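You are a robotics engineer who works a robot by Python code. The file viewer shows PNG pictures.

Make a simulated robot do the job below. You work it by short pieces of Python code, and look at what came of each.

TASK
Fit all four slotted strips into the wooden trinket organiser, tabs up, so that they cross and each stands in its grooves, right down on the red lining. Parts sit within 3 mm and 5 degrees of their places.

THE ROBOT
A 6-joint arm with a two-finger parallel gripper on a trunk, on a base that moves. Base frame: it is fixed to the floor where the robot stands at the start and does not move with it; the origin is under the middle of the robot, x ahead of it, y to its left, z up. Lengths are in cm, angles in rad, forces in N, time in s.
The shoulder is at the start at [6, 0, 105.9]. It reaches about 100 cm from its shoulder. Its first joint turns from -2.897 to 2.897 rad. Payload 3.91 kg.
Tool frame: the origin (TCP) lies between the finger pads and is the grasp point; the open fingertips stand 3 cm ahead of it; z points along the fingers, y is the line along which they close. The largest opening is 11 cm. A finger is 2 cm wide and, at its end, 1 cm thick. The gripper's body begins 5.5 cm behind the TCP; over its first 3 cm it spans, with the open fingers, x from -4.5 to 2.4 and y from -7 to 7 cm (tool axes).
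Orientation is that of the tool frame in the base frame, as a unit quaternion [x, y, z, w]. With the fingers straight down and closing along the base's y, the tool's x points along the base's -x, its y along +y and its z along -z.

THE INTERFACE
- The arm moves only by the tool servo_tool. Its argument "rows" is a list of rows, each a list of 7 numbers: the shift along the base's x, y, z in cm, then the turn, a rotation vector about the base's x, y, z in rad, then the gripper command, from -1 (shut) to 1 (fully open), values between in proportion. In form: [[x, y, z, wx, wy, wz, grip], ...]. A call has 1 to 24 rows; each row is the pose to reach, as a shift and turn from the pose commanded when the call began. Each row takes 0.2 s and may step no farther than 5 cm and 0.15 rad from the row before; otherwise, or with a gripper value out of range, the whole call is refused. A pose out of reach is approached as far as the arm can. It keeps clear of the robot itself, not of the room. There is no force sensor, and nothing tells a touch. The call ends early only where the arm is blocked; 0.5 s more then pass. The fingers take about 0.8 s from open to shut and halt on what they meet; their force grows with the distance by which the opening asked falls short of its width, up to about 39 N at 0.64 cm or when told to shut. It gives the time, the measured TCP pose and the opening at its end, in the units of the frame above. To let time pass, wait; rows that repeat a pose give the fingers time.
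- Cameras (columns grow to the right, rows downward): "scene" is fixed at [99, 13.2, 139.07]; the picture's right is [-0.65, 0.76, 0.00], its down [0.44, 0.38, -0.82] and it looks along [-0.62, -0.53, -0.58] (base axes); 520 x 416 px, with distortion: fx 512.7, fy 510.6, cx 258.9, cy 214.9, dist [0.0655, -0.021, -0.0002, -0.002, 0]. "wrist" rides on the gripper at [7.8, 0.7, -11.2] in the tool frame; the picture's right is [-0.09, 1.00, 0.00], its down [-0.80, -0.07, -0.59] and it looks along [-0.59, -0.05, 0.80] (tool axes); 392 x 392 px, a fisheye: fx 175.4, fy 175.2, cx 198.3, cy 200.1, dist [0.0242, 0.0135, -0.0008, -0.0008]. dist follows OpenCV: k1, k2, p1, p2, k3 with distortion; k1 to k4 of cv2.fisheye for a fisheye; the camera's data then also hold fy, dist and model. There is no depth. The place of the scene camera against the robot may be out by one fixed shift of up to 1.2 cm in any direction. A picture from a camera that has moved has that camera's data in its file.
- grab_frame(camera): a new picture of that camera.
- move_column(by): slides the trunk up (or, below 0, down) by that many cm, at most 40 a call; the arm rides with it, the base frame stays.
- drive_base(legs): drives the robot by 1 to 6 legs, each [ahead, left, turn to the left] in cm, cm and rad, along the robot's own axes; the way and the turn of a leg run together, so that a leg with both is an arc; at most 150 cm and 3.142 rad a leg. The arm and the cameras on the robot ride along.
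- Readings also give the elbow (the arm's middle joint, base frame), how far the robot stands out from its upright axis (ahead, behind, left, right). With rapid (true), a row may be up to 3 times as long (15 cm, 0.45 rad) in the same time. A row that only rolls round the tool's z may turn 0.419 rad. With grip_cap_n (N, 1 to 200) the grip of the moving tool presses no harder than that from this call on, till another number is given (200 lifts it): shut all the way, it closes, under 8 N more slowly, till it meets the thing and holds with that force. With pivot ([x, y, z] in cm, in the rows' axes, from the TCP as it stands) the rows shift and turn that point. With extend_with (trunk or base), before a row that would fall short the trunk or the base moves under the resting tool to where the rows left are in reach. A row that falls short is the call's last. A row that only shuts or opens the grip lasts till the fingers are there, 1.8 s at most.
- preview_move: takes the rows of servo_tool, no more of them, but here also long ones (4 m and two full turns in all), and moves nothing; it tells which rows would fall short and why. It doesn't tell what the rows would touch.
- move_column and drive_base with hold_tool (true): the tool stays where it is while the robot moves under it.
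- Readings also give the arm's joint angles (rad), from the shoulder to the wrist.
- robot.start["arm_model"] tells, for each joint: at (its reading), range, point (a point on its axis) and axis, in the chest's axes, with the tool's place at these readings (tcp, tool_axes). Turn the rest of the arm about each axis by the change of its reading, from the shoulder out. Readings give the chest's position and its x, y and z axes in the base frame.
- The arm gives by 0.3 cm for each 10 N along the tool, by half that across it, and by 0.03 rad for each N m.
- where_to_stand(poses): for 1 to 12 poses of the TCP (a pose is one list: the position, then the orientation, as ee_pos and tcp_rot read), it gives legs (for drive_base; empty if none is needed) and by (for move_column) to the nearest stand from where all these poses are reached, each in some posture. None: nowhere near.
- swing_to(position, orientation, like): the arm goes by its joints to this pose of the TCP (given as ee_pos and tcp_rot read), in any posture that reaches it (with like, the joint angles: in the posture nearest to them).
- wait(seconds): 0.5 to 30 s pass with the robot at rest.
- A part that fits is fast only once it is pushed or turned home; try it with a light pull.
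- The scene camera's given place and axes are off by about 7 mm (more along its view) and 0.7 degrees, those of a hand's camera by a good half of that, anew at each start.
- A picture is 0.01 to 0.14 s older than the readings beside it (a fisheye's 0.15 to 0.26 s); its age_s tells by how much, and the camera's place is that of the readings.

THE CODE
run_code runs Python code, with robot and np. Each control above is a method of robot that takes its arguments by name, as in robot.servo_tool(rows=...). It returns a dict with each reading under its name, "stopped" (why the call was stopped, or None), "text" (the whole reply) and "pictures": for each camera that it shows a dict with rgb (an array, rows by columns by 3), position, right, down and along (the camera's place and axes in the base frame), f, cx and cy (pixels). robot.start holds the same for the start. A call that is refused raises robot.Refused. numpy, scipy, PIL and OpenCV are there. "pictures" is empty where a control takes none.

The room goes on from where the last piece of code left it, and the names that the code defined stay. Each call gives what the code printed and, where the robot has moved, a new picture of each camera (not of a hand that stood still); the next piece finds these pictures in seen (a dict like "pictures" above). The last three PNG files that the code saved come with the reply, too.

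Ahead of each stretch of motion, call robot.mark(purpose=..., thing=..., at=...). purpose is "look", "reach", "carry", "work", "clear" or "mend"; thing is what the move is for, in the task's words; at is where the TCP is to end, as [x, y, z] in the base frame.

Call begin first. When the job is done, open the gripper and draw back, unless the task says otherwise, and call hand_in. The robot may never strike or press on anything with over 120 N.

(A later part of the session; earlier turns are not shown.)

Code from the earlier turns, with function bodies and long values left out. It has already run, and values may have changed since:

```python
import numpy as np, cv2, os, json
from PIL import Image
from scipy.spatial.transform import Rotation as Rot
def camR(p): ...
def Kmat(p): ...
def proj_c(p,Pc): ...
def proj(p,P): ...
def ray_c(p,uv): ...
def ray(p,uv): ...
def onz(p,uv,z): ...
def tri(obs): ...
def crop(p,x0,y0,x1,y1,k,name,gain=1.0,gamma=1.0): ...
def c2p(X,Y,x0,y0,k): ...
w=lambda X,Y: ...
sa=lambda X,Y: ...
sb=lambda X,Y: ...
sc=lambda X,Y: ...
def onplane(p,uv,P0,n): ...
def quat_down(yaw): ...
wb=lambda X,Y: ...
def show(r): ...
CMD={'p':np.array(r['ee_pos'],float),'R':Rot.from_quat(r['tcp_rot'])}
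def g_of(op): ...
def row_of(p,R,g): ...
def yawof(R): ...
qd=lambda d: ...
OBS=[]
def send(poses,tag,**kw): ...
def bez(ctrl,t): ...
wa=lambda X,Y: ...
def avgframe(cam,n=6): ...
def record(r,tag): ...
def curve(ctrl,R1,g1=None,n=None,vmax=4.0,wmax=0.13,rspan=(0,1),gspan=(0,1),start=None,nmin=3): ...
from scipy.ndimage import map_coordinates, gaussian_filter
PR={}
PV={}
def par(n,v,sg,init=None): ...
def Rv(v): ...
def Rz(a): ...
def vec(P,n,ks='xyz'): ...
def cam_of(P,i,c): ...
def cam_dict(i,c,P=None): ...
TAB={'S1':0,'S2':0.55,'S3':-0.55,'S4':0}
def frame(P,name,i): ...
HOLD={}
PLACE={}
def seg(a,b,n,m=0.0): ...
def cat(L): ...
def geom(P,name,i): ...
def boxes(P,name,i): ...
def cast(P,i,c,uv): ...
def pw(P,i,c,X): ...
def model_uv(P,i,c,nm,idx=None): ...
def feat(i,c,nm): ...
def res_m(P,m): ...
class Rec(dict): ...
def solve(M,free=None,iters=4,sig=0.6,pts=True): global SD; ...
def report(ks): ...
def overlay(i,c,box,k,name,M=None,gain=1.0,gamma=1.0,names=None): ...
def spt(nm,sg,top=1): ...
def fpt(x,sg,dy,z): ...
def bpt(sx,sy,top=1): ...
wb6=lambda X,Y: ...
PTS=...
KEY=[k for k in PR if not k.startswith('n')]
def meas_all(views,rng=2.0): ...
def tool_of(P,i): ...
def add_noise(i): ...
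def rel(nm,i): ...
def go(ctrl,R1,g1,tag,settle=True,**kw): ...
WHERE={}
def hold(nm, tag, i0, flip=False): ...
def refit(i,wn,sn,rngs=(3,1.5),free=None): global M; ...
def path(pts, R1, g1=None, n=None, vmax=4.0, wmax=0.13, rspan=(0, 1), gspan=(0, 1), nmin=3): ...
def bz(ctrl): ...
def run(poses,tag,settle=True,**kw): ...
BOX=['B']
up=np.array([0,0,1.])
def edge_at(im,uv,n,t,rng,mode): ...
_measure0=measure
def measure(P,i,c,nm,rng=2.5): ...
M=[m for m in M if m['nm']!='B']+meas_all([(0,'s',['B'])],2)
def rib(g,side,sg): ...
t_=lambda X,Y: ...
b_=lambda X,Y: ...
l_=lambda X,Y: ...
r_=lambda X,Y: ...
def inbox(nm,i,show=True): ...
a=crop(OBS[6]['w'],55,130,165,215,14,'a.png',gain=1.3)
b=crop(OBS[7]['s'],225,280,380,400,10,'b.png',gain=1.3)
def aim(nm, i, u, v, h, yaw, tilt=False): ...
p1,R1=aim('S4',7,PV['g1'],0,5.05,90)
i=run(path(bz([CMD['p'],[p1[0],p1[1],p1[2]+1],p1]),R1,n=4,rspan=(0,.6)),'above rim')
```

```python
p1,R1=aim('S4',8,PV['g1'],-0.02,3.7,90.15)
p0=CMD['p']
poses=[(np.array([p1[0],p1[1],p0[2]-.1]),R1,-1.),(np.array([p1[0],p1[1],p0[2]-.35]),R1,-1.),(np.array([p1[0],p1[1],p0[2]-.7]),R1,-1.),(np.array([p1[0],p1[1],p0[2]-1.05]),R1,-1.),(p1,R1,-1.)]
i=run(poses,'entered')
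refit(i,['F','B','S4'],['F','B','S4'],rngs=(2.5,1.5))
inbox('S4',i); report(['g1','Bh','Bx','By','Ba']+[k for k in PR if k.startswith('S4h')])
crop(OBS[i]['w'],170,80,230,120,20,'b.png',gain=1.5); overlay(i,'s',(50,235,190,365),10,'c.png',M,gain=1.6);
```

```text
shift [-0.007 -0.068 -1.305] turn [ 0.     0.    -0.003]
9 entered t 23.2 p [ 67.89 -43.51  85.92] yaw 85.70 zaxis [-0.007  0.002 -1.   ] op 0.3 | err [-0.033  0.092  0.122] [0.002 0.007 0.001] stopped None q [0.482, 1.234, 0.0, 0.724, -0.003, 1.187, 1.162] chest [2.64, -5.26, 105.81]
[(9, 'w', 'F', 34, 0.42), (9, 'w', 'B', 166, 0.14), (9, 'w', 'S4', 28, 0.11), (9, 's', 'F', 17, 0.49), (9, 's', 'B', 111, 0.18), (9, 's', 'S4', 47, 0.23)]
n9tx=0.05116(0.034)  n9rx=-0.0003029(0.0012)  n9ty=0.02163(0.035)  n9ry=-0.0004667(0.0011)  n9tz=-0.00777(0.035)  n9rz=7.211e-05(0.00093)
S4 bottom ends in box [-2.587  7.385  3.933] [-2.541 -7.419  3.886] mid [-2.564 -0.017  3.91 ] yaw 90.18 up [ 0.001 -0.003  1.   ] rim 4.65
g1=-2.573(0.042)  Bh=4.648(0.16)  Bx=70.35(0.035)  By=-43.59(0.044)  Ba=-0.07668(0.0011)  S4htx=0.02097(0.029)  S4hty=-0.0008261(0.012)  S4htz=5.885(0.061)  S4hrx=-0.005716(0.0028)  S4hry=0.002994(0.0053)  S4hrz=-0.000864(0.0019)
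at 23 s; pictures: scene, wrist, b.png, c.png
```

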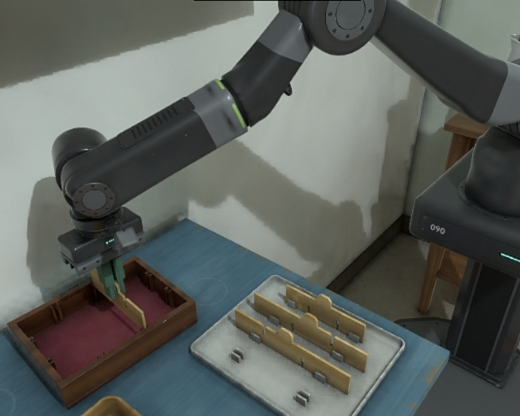

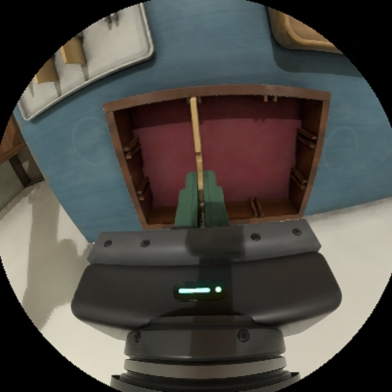

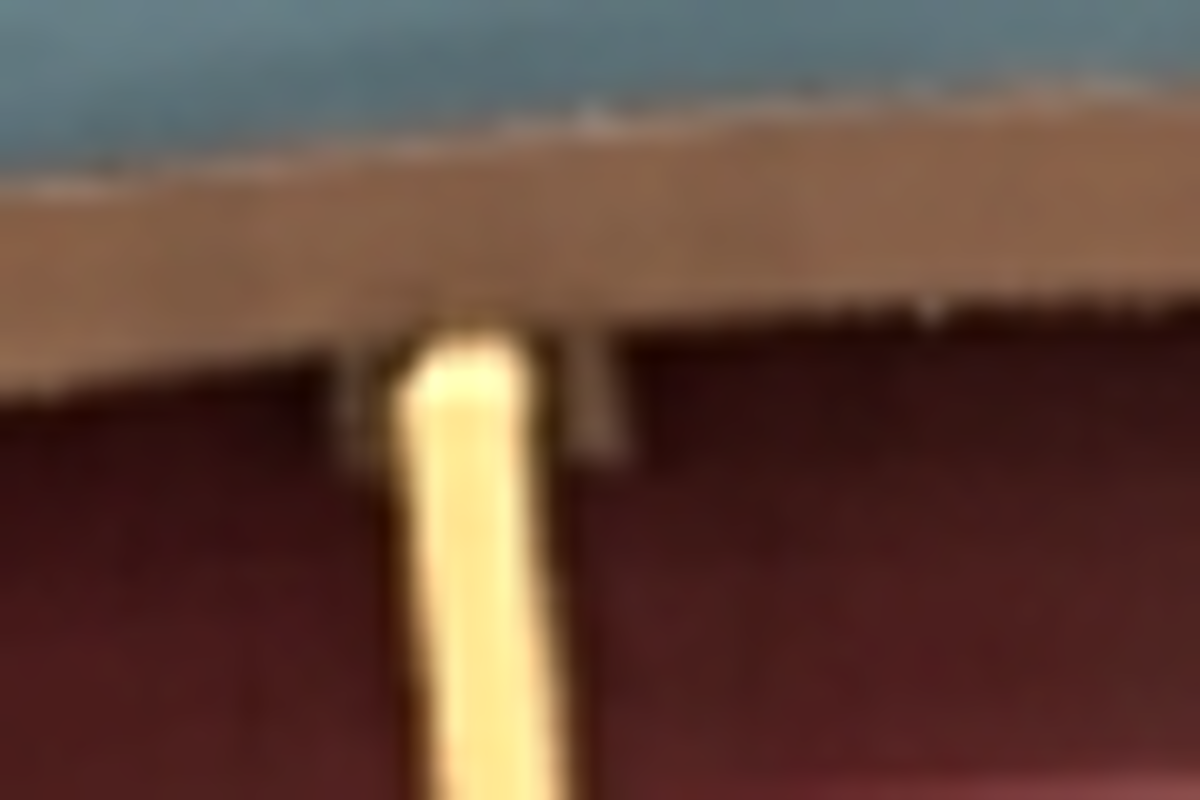

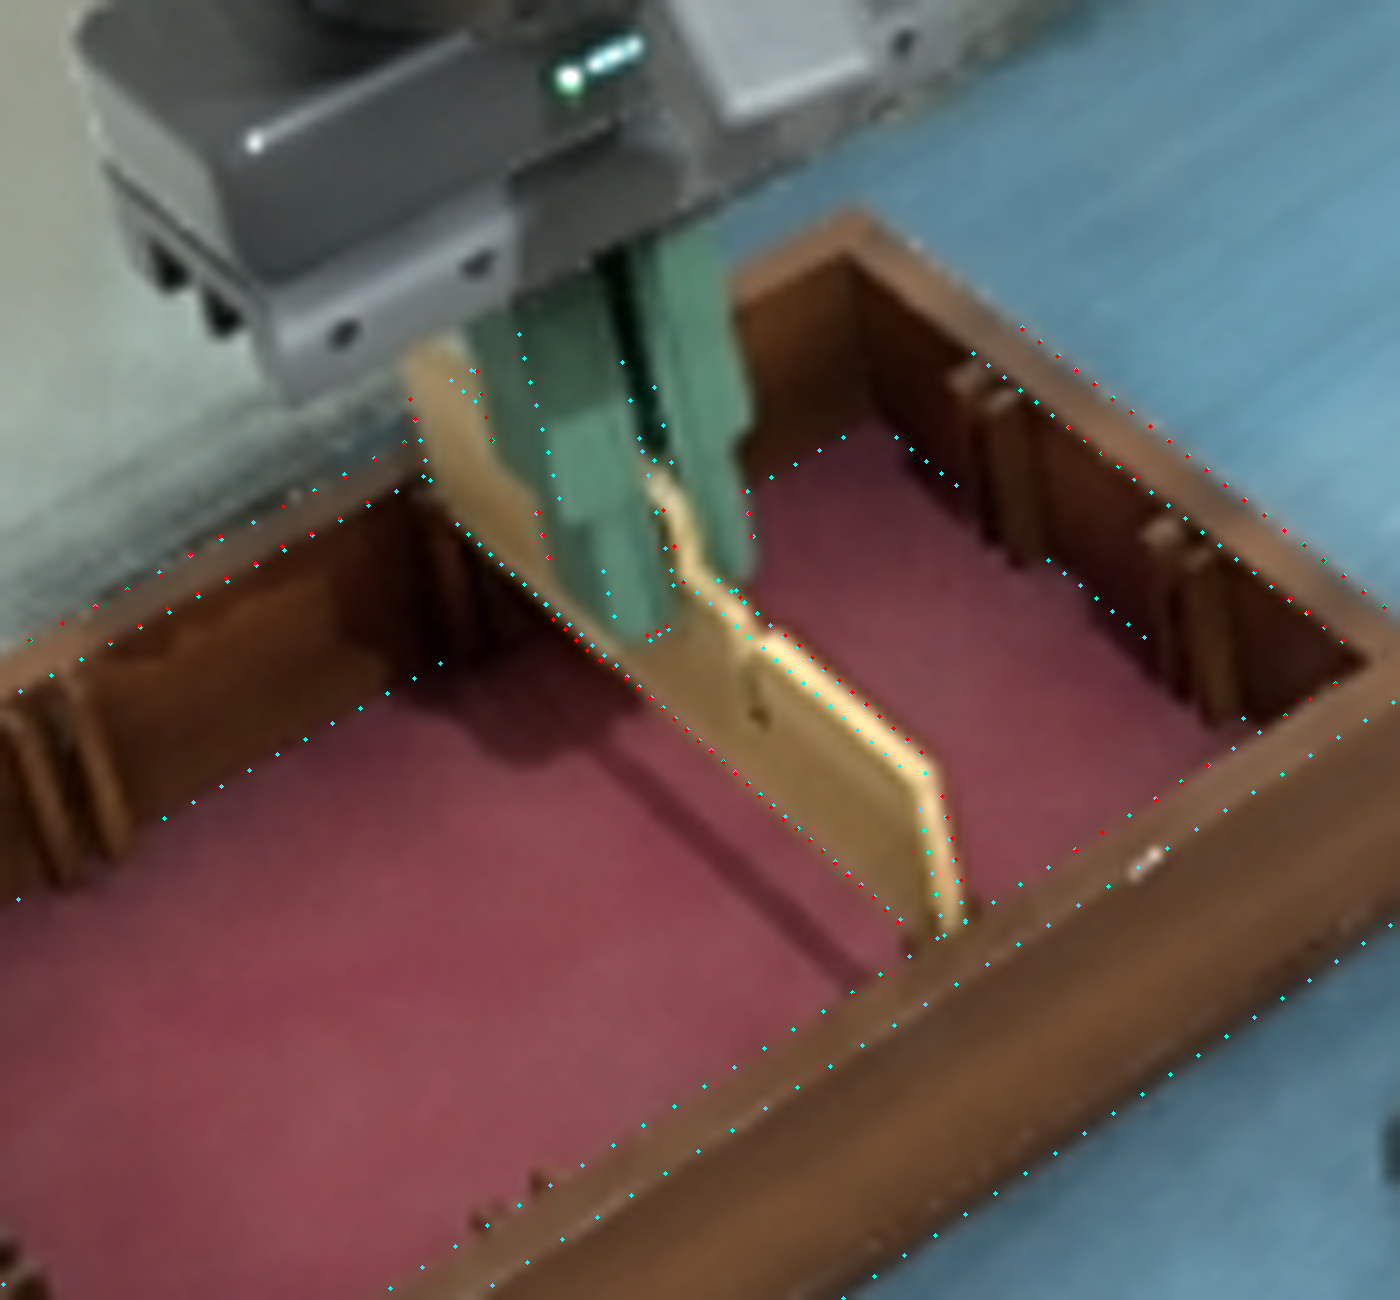

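```python
p1,R1=aim('S4',9,PV['g1'],0,0.45,90.18)
robot.mark(purpose='work',thing='short strip with both slots on top',at=[67.9,-43.5,82.7])
i=run(path(bz([CMD['p'],p1]),CMD['R'],n=7),'S4 down')
refit(i,['F','B','S4'],['F','B','S4'],rngs=(2.5,1.5))
inbox('S4',i); report(['g1','Bh','Bx','By','Ba']+[k for k in PR if k.startswith('S4h')])
overlay(i,'w',(70,65,350,235),5,'a.png',None,gain=1.6); crop(OBS[i]['s'],50,235,190,365,10,'c.png',gain=2);
```

```text
shift [-0.008  0.018 -3.46 ] turn [0. 0. 0.]
10 S4 down t 25.3 p [ 67.96 -43.45  82.65] yaw 85.95 zaxis [ 0.     0.003 -1.   ] op 0.3 | err [0.044 0.134 0.311] [ 0.003 -0.     0.005] stopped None q [0.483, 1.281, 0.0, 0.723, 0.002, 1.14, 1.159] chest [2.6, -5.23, 105.82]
[(10, 'w', 'F', 34, 0.44), (10, 'w', 'B', 143, 0.16), (10, 'w', 'S4', 26, 0.11), (10, 's', 'F', 13, 0.44), (10, 's', 'B', 88, 0.26), (10, 's', 'S4', 10, 0.09)]
n10tx=-0.1167(0.032)  n10rx=-0.0001975(0.0012)  n10ty=-0.0294(0.031)  n10ry=0.0005435(0.0012)  n10tz=0.06186(0.033)  n10rz=-0.001488(0.00089)
S4 bottom ends in box [-2.614  7.4    0.692] [-2.555 -7.411  0.619] mid [-2.585 -0.006  0.656] yaw 90.22 up [-0.004 -0.005  1.   ] rim 4.63
g1=-2.577(0.042)  Bh=4.634(0.15)  Bx=70.38(0.032)  By=-43.59(0.04)  Ba=-0.07604(0.0011)  S4htx=0.02098(0.028)  S4hty=-0.0008605(0.012)  S4htz=5.88(0.06)  S4hrx=-0.00578(0.0028)  S4hry=0.003026(0.0052)  S4hrz=-0.0009647(0.0019)
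at 25 s; pictures: scene, wrist, a.png, c.png
```

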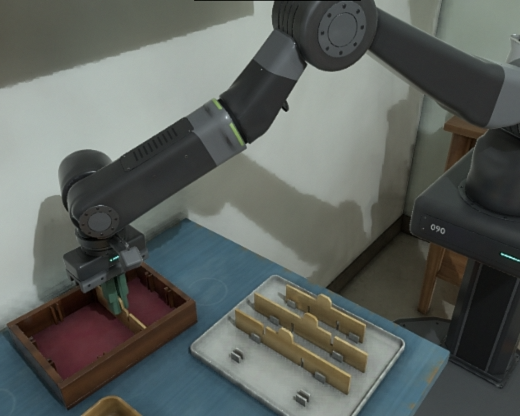

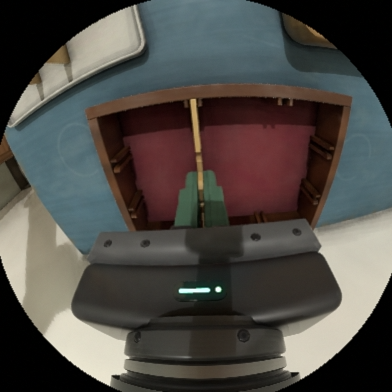

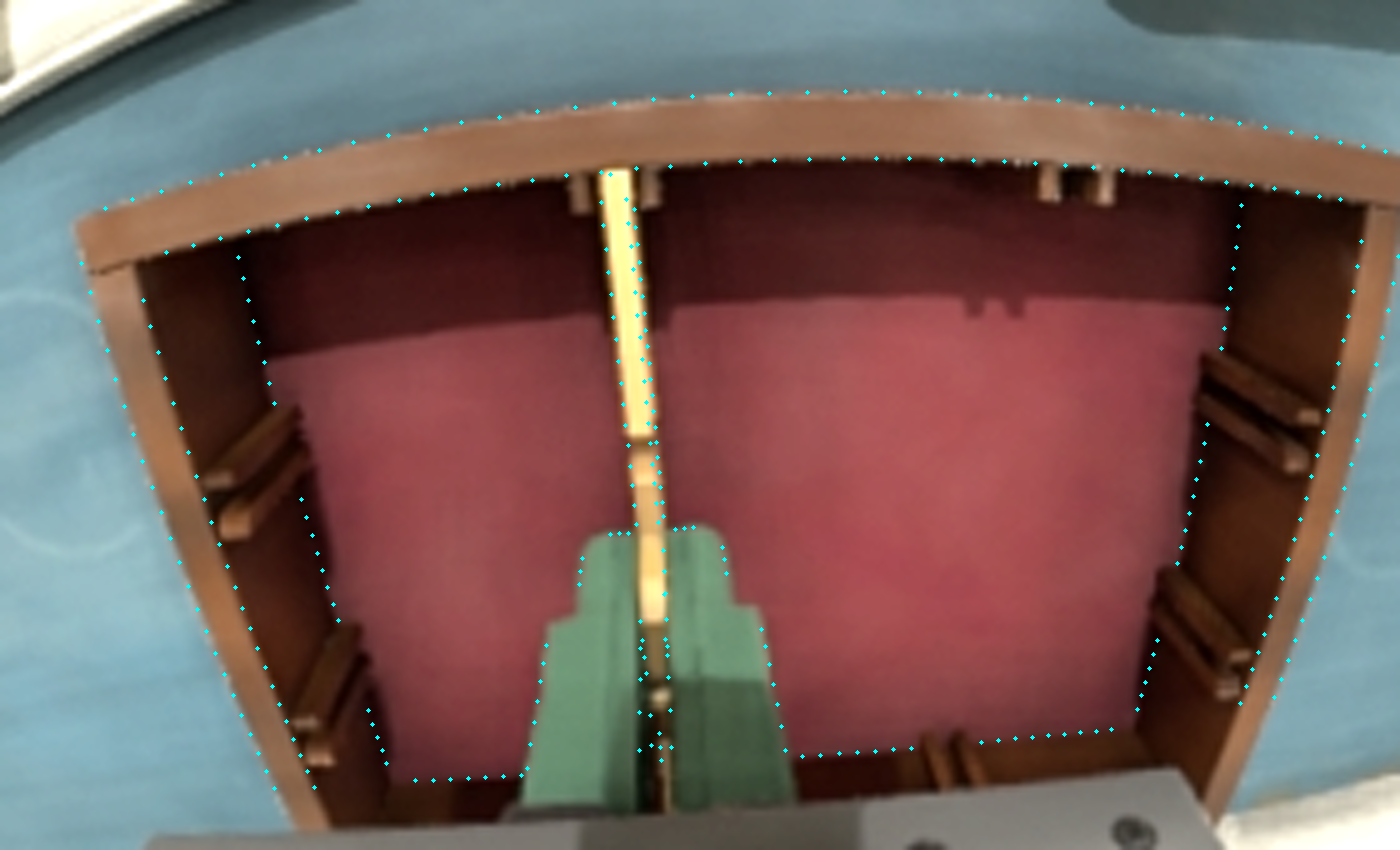

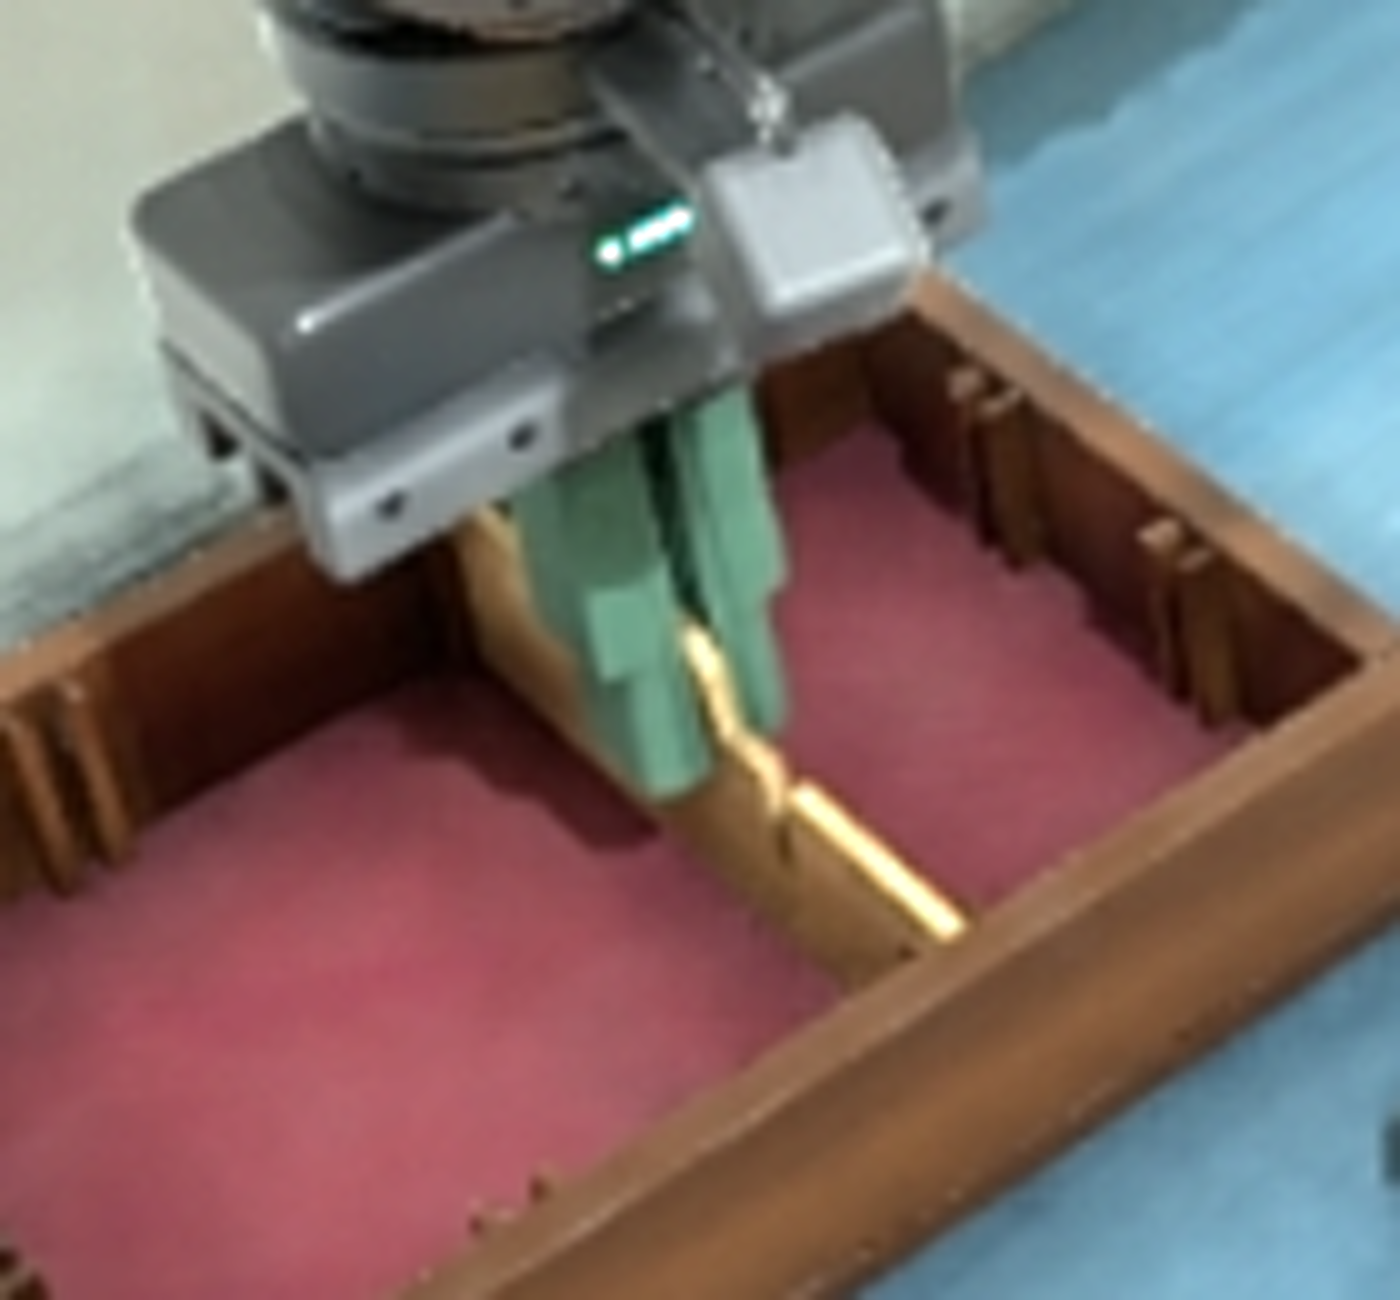

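```python
cs=cam_dict(2,'s'); cw=cam_dict(7,'w')
print('table back edge',onz(cs,[sa(558,654),sa(420,738),sa(0,995)],76.15))
w7=lambda X,Y:c2p(X,Y,70,50,6)
print('from wrist',onz(cw,[w7(158,1092),w7(400,1060),w7(1000,985),w7(1540,885)],76.15))
outs=[]
for i_,bx in ((0,(230,50,400,220)),(4,(200,130,370,300)),(10,(20,120,190,290))):
    out=crop(OBS[i_]['s'],*bx,4,'a.png',gain=1.7).copy(); p,R=tool_of(PV,i_); c=p-20.5*R[:,2]; a=-OBS[i_]['q'][0]+.005
    ax=np.array([-np.sin(a),np.cos(a),0]); fw=np.array([np.cos(a),np.sin(a),0])
    for d,col in ((-8,(255,0,0)),(-6,(255,255,0)),(0,(0,255,0))):
        for th in np.linspace(0,2*np.pi,40):
            u=pw(PV,i_,'s',c+d*ax+5*(np.cos(th)*fw+np.sin(th)*np.array([0,0,1])))[0]
            cv2.circle(out,tuple(np.round((u-bx[:2]+.5)*4).astype(int)),2,col,-1)
    outs.append(out)
Image.fromarray(np.hstack(outs)).save('a.png')
```

```text
table back edge [[ 40.289 -58.121  76.15 ]
 [ 52.796 -57.884  76.15 ]
 [ 81.318 -57.174  76.15 ]]
from wrist [[ 40.595 -58.105  76.15 ]
 [ 51.868 -57.625  76.15 ]
 [ 72.286 -57.537  76.15 ]
 [ 91.963 -56.874  76.15 ]]
at 25 s; pictures: none, as the robot has not moved
```

View /workdir/runs/start0/a.png

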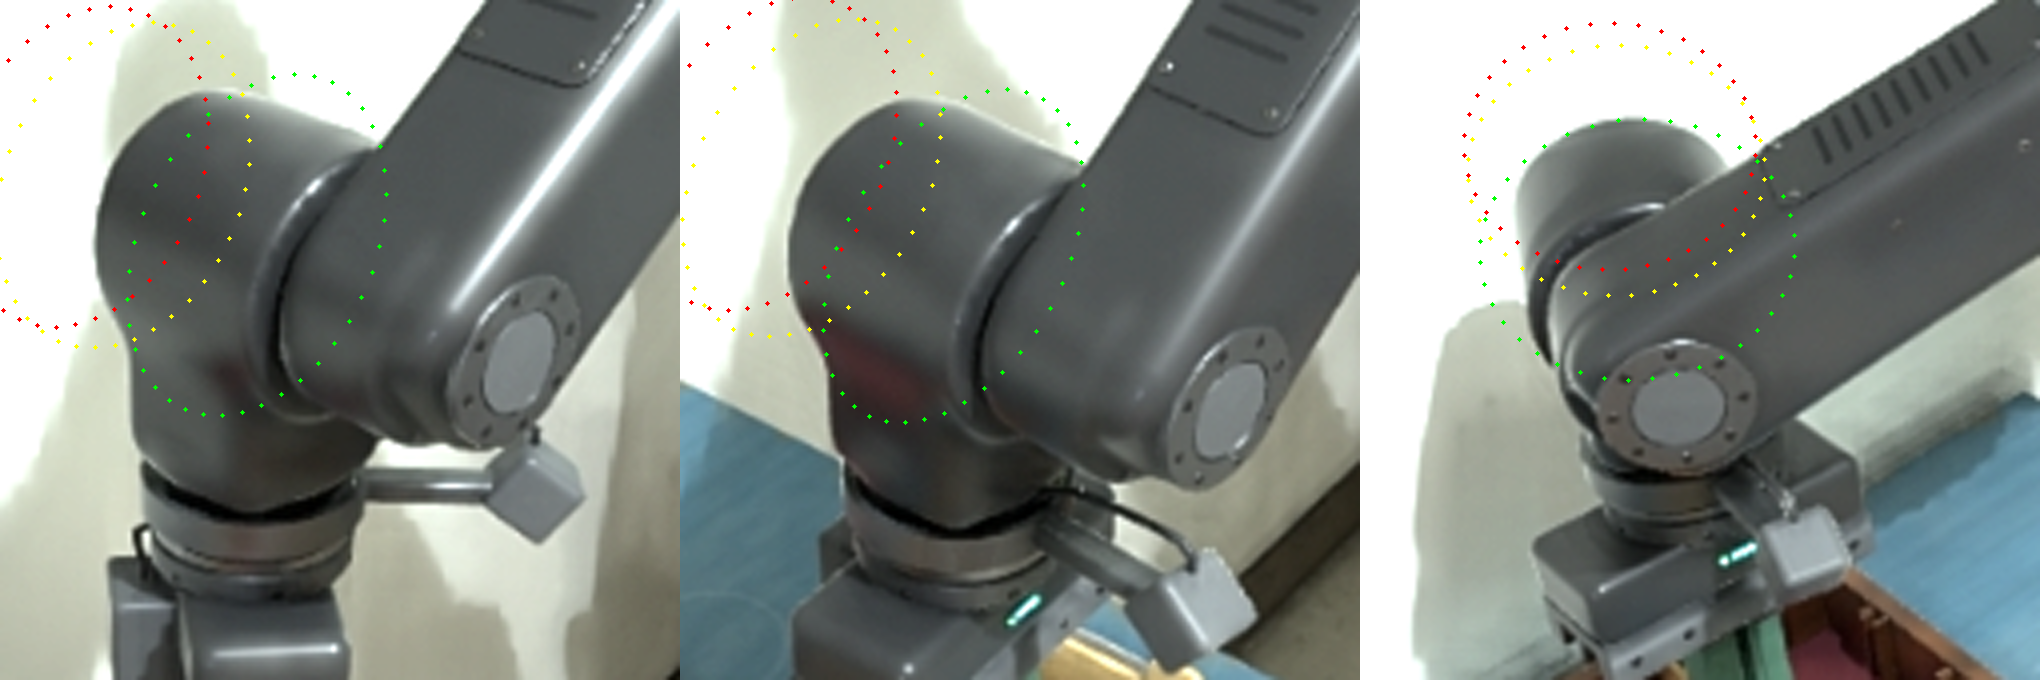

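```python
def placed(nm,i,yaw):
    c,Qb,R=inbox(nm,i,False); PLACE[nm]=np.radians(yaw); k=nm+'b'
    for a,v,sg in zip('xyz',c,(.1,.1,.3)): par(k+'t'+a,v,sg)
    for a in 'xyz': par(k+'r'+a,0,.02)
    WHERE[nm]='box'
def newbox(k):
    old=BOX[0]; par(k+'x',PV[old+'x'],.5); par(k+'y',PV[old+'y'],.5); par(k+'a',PV[old+'a'],.03); BOX[0]=k
newbox('B2'); OBS[10]['box']='B2'; OBS[9]['box']='B2'
refit(10,['F','B','S4'],['F','B','S4'],rngs=(1.5,)); inbox('S4',10); report(['Bx','By','Ba','B2x','B2y','B2a'])
placed('S4',10,90)
robot.mark(purpose='clear',thing='short strip with both slots on top',at=[67.9,-43.5,87])
p0=CMD['p'].copy(); R0=CMD['R']
r=send([(p0+[0,0,.2],R0,g_of(2.8))],None); print(r['opening'],r['ee_pos'],r['t'])
def grasp_pose(nm,flip=False):
    a=PV[nm+'a']; c=np.array([PV[nm+'x'],PV[nm+'y'],PV['Sz']+5.88])+TAB[nm]*np.array([np.cos(a),np.sin(a),0])
    return c,np.degrees(a)+(180 if flip else 0)
gp,gy=grasp_pose('S3'); print(gp,gy)
end=gp-np.array([-.08,.08,.17]); p0=CMD['p'].copy()
pts=np.vstack([bz([p0+2.5*up,p0+9*up,end+9*up,end+3*up]),end])
poses=path(pts,qd(gy),rspan=(.12,.85),n=17)
print(np.array([p[0] for p in poses]))
robot.mark(purpose='reach',thing='first long strip',at=list(map(float,gp)))
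i=run(poses,'at S3')
refit(i,['F','S1','S2','S3'],['F','B','S4','S3'],rngs=(3,1.5))
rel('S3',i); report(['Bx','By','Ba','B2x','B2y','B2a']); inbox('S4',i)
overlay(i,'w',(50,20,270,240),6,'a.png',M); overlay(i,'s',(0,245,210,416),7,'b.png',None,gain=1.8);
```

```text
[(10, 'w', 'F', 34, 0.44), (10, 'w', 'B', 143, 0.16), (10, 'w', 'S4', 26, 0.11), (10, 's', 'F', 13, 0.45), (10, 's', 'B', 88, 0.23), (10, 's', 'S4', 10, 0.07)]
n10tx=-0.1102(0.032)  n10rx=-0.0002026(0.0012)  n10ty=-0.02655(0.033)  n10ry=0.0004177(0.0012)  n10tz=0.06206(0.033)  n10rz=-0.001039(0.00099)
S4 bottom ends in box [-2.614  7.4    0.694] [-2.56  -7.411  0.619] mid [-2.587 -0.005  0.657] yaw 90.21 up [-0.004 -0.005  1.   ] rim 4.63
Bx=70.38(0.032)  By=-43.6(0.041)  Ba=-0.0765(0.0012)  B2x=70.39(0.033)  B2y=-43.59(0.041)  B2a=-0.07523(0.0013)
2.8 [67.84, -43.5, 82.56] 26.3
[ 56.14  -18.597  82.365] 91.9219770092958
[[ 67.916 -43.584  82.903]
 [ 67.916 -43.584  83.934]
 [ 67.891 -43.531  85.54 ]
 [ 67.382 -42.448  87.214]
 [ 66.443 -40.449  88.368]
 [ 65.293 -37.999  89.121]
 [ 64.018 -35.284  89.579]
 [ 62.674 -32.423  89.787]
 [ 61.309 -29.515  89.763]
 [ 59.967 -26.656  89.509]
 [ 58.695 -23.948  89.009]
 [ 57.549 -21.508  88.214]
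 [ 56.626 -19.544  86.996]
 [ 56.22  -18.677  85.201]
 [ 56.22  -18.677  83.591]
 [ 56.22  -18.677  82.559]
 [ 56.22  -18.677  82.195]]
11 at S3 t 30.6 p [ 56.07 -18.54  82.33] yaw 91.94 zaxis [-0.001 -0.001 -1.   ] op 2.8 | err [-0.15   0.137  0.135] [-0.001  0.001  0.   ] stopped None q [0.143, 0.948, 0.0, 1.571, -0.003, 0.623, 1.395] chest [2.73, -5.07, 105.88]
[(11, 'w', 'F', 39, 0.37), (11, 'w', 'S1', 51, 0.11), (11, 'w', 'S2', 47, 0.11), (11, 'w', 'S3', 41, 0.21), (11, 's', 'F', 13, 0.2), (11, 's', 'B', 163, 0.17), (11, 's', 'S4', 46, 0.09), (11, 's', 'S3', 47, 0.18)]
n11tx=0.1268(0.03)  n11rx=0.0002276(0.0012)  n11ty=0.01592(0.03)  n11ry=2.19e-05(0.0012)  n11tz=-0.009932(0.035)  n11rz=0.0009805(0.001)
tool [ 56.18  -18.488  82.397] yaw 91.98 [-0.001 -0.001 -1.   ] | S3 [ 56.096 -18.052  76.488] yaw 91.92 [0.003 0.    1.   ] | d [-0.085  0.436 -5.909]
Bx=70.36(0.031)  By=-43.6(0.04)  Ba=-0.07615(0.0011)  B2x=70.39(0.031)  B2y=-43.58(0.041)  B2a=-0.07484(0.0012)
S4 bottom ends in box [-2.594  7.4    0.681] [-2.583 -7.411  0.675] mid [-2.589 -0.005  0.678] yaw 90.04 up [-0.006 -0.     1.   ] rim 4.63
at 31 s; pictures: scene, wrist, a.png, b.png
```

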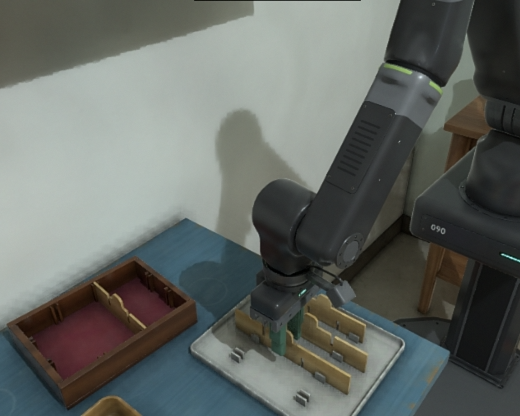

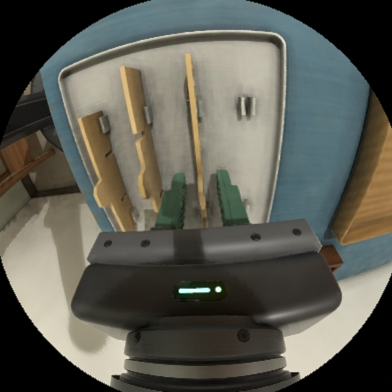

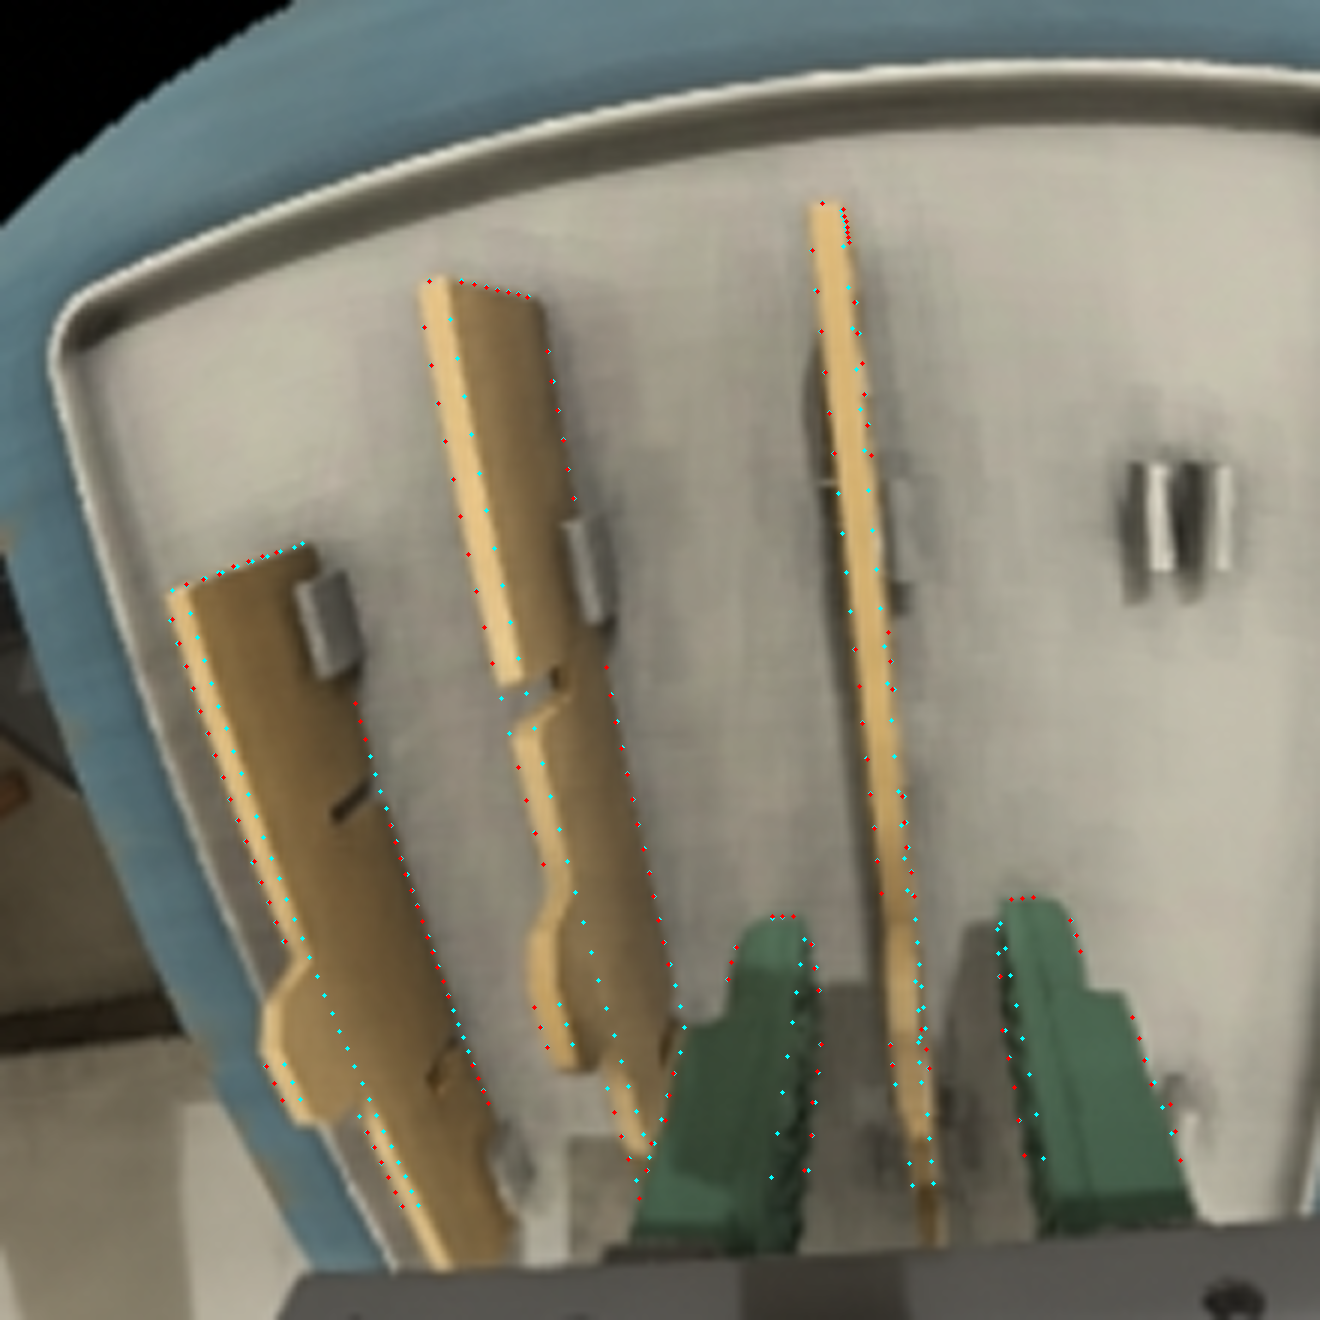

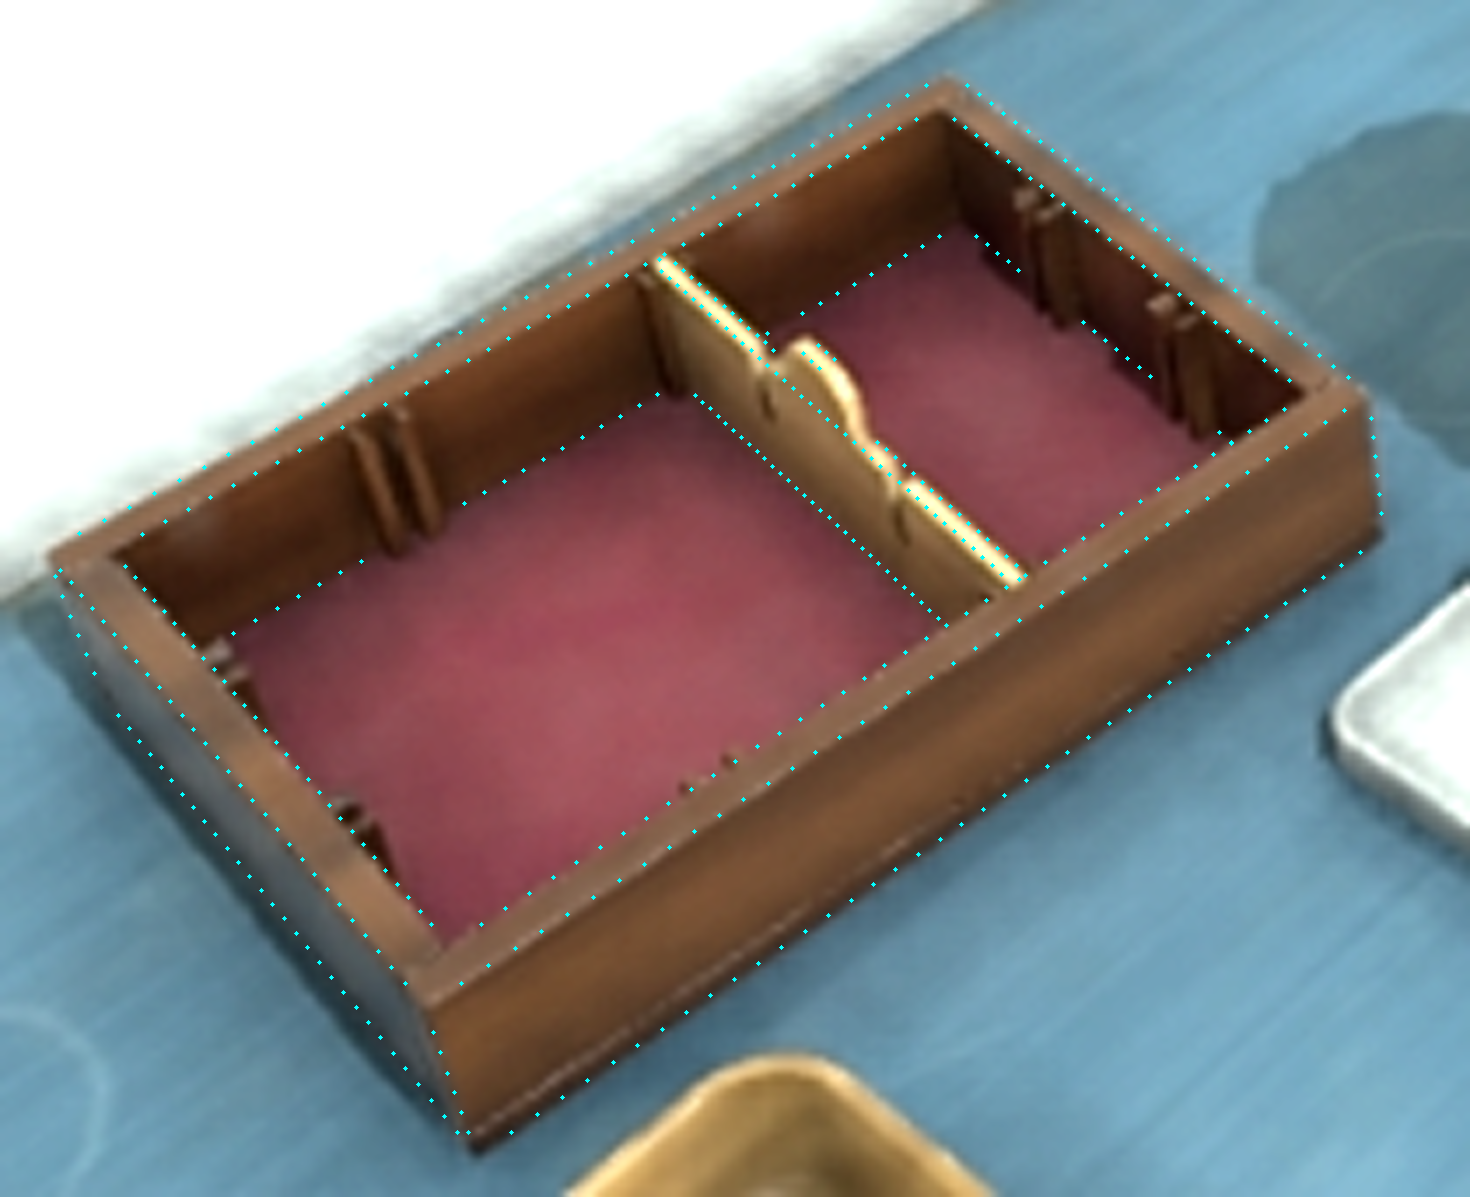

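```python
def grip(nm,i0,flip=False):
    p,R=tool_of(PV,i0); q,Q=frame(PV,nm,i0); n_=Q[:,1].copy(); n_[2]=0
    d=n_*((q+Q[:,2]*4.5-(p+R[:,2]*1.4))@n_)
    dy=np.arctan2(Q[1,0],Q[0,0])+(np.pi if flip else 0)-np.arctan2(R[1,0],R[0,0]); dy=(dy+np.pi)%(2*np.pi)-np.pi
    print('lateral',d,'dyaw',dy)
    tgt=CMD['p']+d; R1=Rot.from_rotvec([0,0,dy if abs(dy)>.005 else 0])*CMD['R']
    hold(nm,'h',i0,flip)
    i=run([(tgt,R1,g_of(1.6)),(tgt,R1,-1.0)],'grip '+nm)
    return i
i=grip('S3',11)
refit(i,['F','S1','S2','S3'],['F','S3'],rngs=(2.5,1.5))
report([k for k in PR if k.startswith('S3h')]); rel('S3',i)
overlay(i,'w',(50,20,270,240),6,'a.png',M);
```

```text
lateral [-0.054 -0.002  0.   ] dyaw -0.0009353818940516234
12 grip S3 t 32.9 p [ 56.06 -18.58  82.29] yaw 91.94 zaxis [-0.003 -0.    -1.   ] op 0.3 | err [-0.106  0.099  0.095] [-0.     0.003  0.   ] stopped None q [0.145, 0.948, 0.0, 1.569, -0.002, 0.625, 1.393] chest [2.72, -5.07, 105.88]
[(12, 'w', 'F', 29, 0.36), (12, 'w', 'S1', 52, 0.11), (12, 'w', 'S2', 52, 0.12), (12, 'w', 'S3', 45, 0.17), (12, 's', 'F', 12, 0.35), (12, 's', 'S3', 54, 0.11)]
n12tx=0.1056(0.031)  n12rx=0.0001942(0.0012)  n12ty=0.02031(0.029)  n12ry=-5.477e-06(0.0012)  n12tz=-0.01065(0.04)  n12rz=0.0005713(0.0011)
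S3htx=0.4345(0.036)  S3hty=-0.02796(0.016)  S3htz=5.861(0.062)  S3hrx=0.0004684(0.003)  S3hry=0.003792(0.005)  S3hrz=0.0008802(0.0021)
tool [ 56.146 -18.519  82.358] yaw 91.95 [-0.003 -0.001 -1.   ] | S3 [ 56.087 -18.089  76.497] yaw 91.90 [ 0.003 -0.003  1.   ] | d [-0.059  0.43  -5.861]
at 33 s; pictures: scene, wrist, a.png
```

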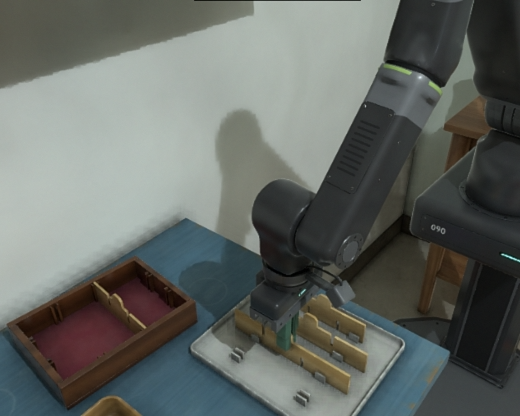

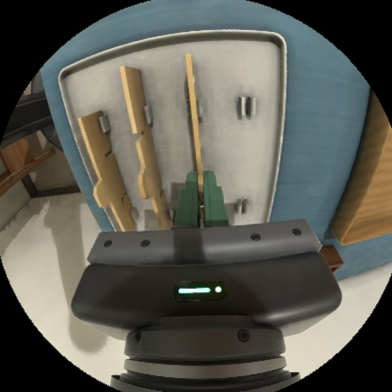

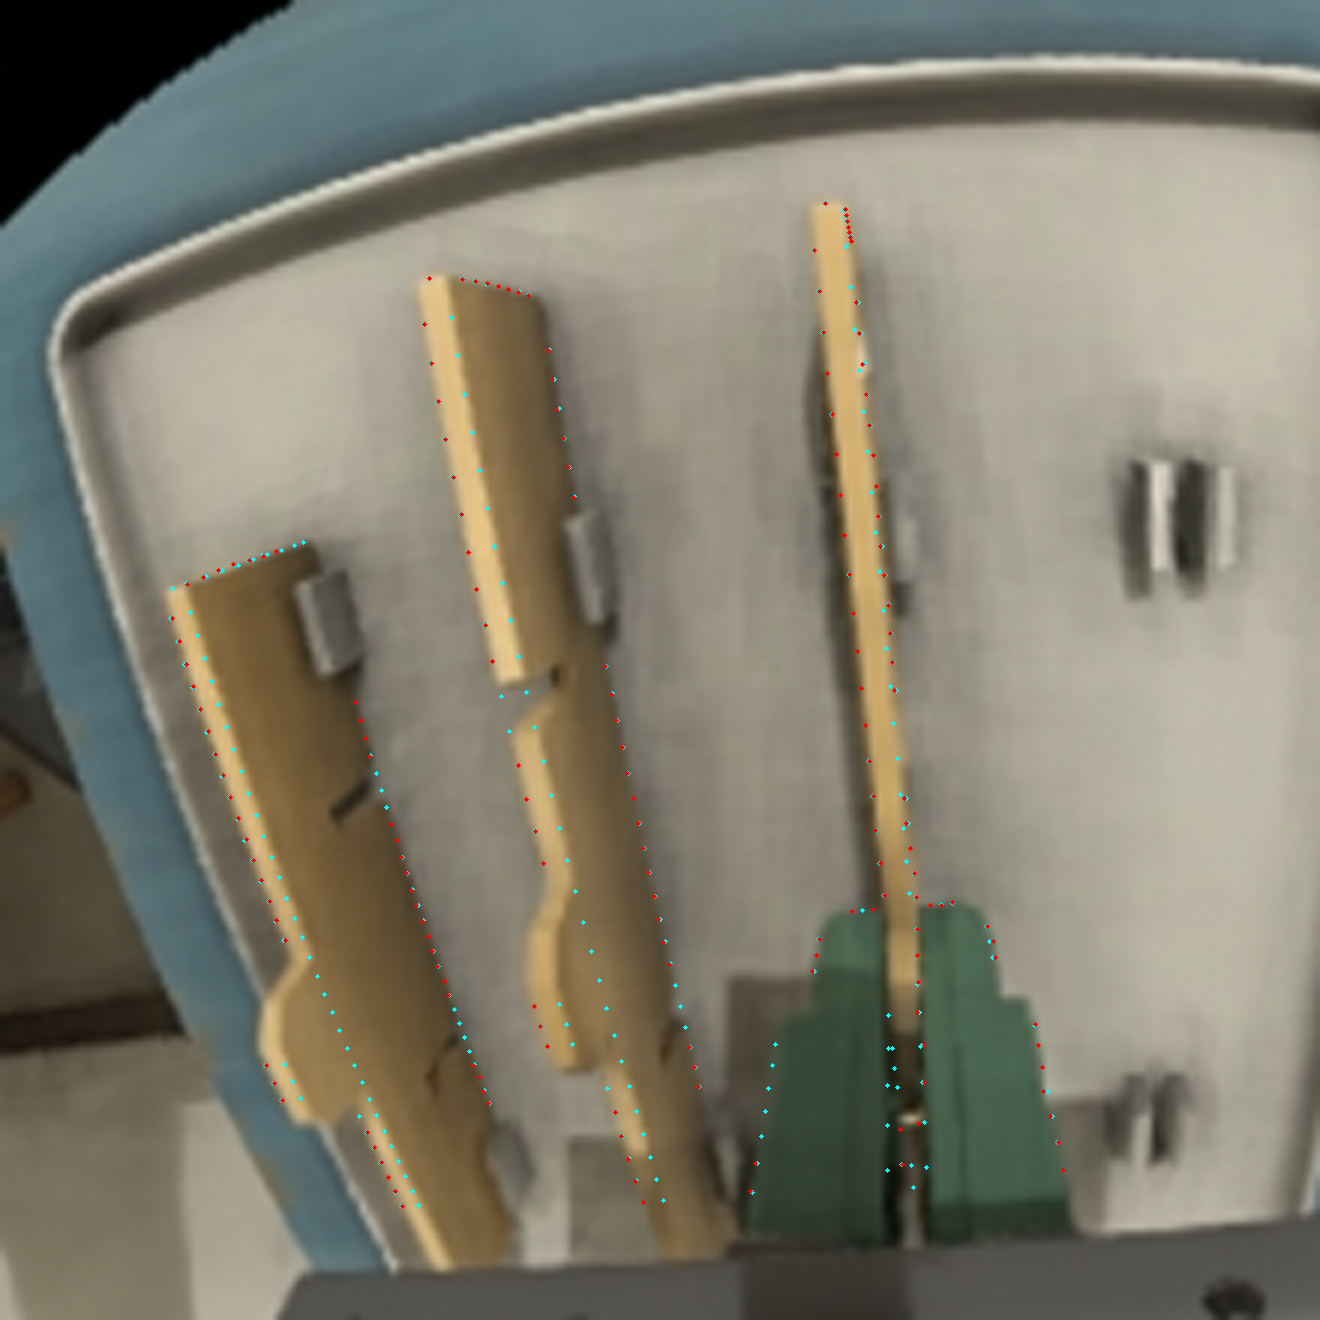

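```python
def place_pose(nm,u,v,h,yaw):
    i=len(OBS)-1; pb,Rb=frame(PV,'B',i); Q=Rb@Rz(np.radians(yaw)); q=pb+Rb@[u,v,h]
    Rh=HOLD[nm]; Rt=Q@Rh.T; return q-Rt@vec(PV,nm+'ht'),Rot.from_matrix(Rt)
def check_carry(nm,poses):
    l=PV['Ll' if nm in('S2','S3') else 'Ls']/2
    for p,R,g in poses:
        Rm=R.as_matrix(); q=p+Rm@vec(PV,nm+'ht'); Q=Rm@HOLD[nm]
        print(p.round(2),'yaw %.1f'%yawof(R),(q+Q[:,0]*l).round(1),(q-Q[:,0]*l).round(1))
pe,Re=place_pose('S3',0,-PV['gv'],5.3,180); print(pe,yawof(Re))
end=pe-np.array([-.06,.08,.05]); p0=CMD['p'].copy()
pts=np.vstack([bz([p0+4*up,p0+13*up,end+6.5*up,end+1.5*up]),end])
poses=path(pts,Re,rspan=(.15,.88),n=23,wmax=.145)
check_carry('S3',poses)
print(max((b[1]*a[1].inv()).magnitude() for a,b in zip(poses,poses[1:])))
print(robot.preview_move(rows=[row_of(*x) for x in poses])['text'])
```

```text
[ 70.611 -46.374  87.318] 175.72674905037775
[ 56.17 -18.68  82.42] yaw 91.9 [55.8 -7.8 76.6] [ 56.5 -28.6  76.6]
[ 56.17 -18.68  83.07] yaw 91.9 [55.8 -7.8 77.2] [ 56.5 -28.6  77.2]
[ 56.17 -18.68  84.09] yaw 91.9 [55.8 -7.8 78.2] [ 56.5 -28.6  78.2]
[ 56.17 -18.68  85.46] yaw 91.9 [55.8 -7.8 79.6] [ 56.5 -28.6  79.6]
[ 56.22 -18.79  87.12] yaw 91.9 [55.8 -8.  81.3] [ 56.5 -28.8  81.3]
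[ 56.65 -19.61  88.79] yaw 94.1 [55.9 -8.8 82.9] [ 57.3 -29.6  82.9]
[ 57.43 -21.11  90.12] yaw 100.1 [ 55.5 -10.4  84.3] [ 59.2 -30.9  84.3]
[ 58.41 -22.98  91.08] yaw 106.7 [ 55.3 -12.6  85.2] [ 61.3 -32.5  85.2]
[ 59.51 -25.09  91.78] yaw 113.7 [ 55.1 -15.2  85.9] [ 63.5 -34.2  85.9]
[ 60.68 -27.33  92.26] yaw 120.9 [ 55.1 -18.   86.4] [ 65.8 -35.9  86.4]
[ 61.89 -29.65  92.56] yaw 128.4 [ 55.1 -21.2  86.7] [ 68.1 -37.5  86.7]
[ 63.12 -32.    92.72] yaw 135.8 [ 55.3 -24.5  86.9] [ 70.3 -39.   86.9]
[ 64.34 -34.33  92.73] yaw 143.3 [ 55.6 -27.9  86.9] [ 72.3 -40.3  86.9]
[ 65.53 -36.61  92.62] yaw 150.5 [ 56.1 -31.3  86.8] [ 74.2 -41.5  86.8]
[ 66.67 -38.79  92.39] yaw 157.5 [ 56.6 -34.7  86.5] [ 75.9 -42.6  86.5]
[ 67.74 -40.84  92.04] yaw 164.1 [ 57.3 -37.9  86.2] [ 77.3 -43.6  86.2]
[ 68.71 -42.7   91.57] yaw 170.1 [ 58.  -40.9  85.7] [ 78.5 -44.4  85.7]
[ 69.56 -44.32  90.97] yaw 175.6 [ 58.7 -43.5  85.1] [ 79.5 -45.1  85.1]
[ 70.24 -45.63  90.19] yaw 175.7 [ 59.4 -44.8  84.3] [ 80.2 -46.4  84.3]
[ 70.64 -46.39  89.16] yaw 175.7 [ 59.8 -45.6  83.3] [ 80.6 -47.2  83.3]
[ 70.67 -46.45  88.14] yaw 175.7 [ 59.9 -45.7  82.3] [ 80.6 -47.2  82.3]
[ 70.67 -46.45  87.49] yaw 175.7 [ 59.9 -45.7  81.6] [ 80.6 -47.2  81.6]
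[ 70.67 -46.45  87.27] yaw 175.7 [ 59.9 -45.7  81.4] [ 80.6 -47.2  81.4]
0.13059090627951966
every row is in reach
at 33 s; pictures: scene, wrist
```

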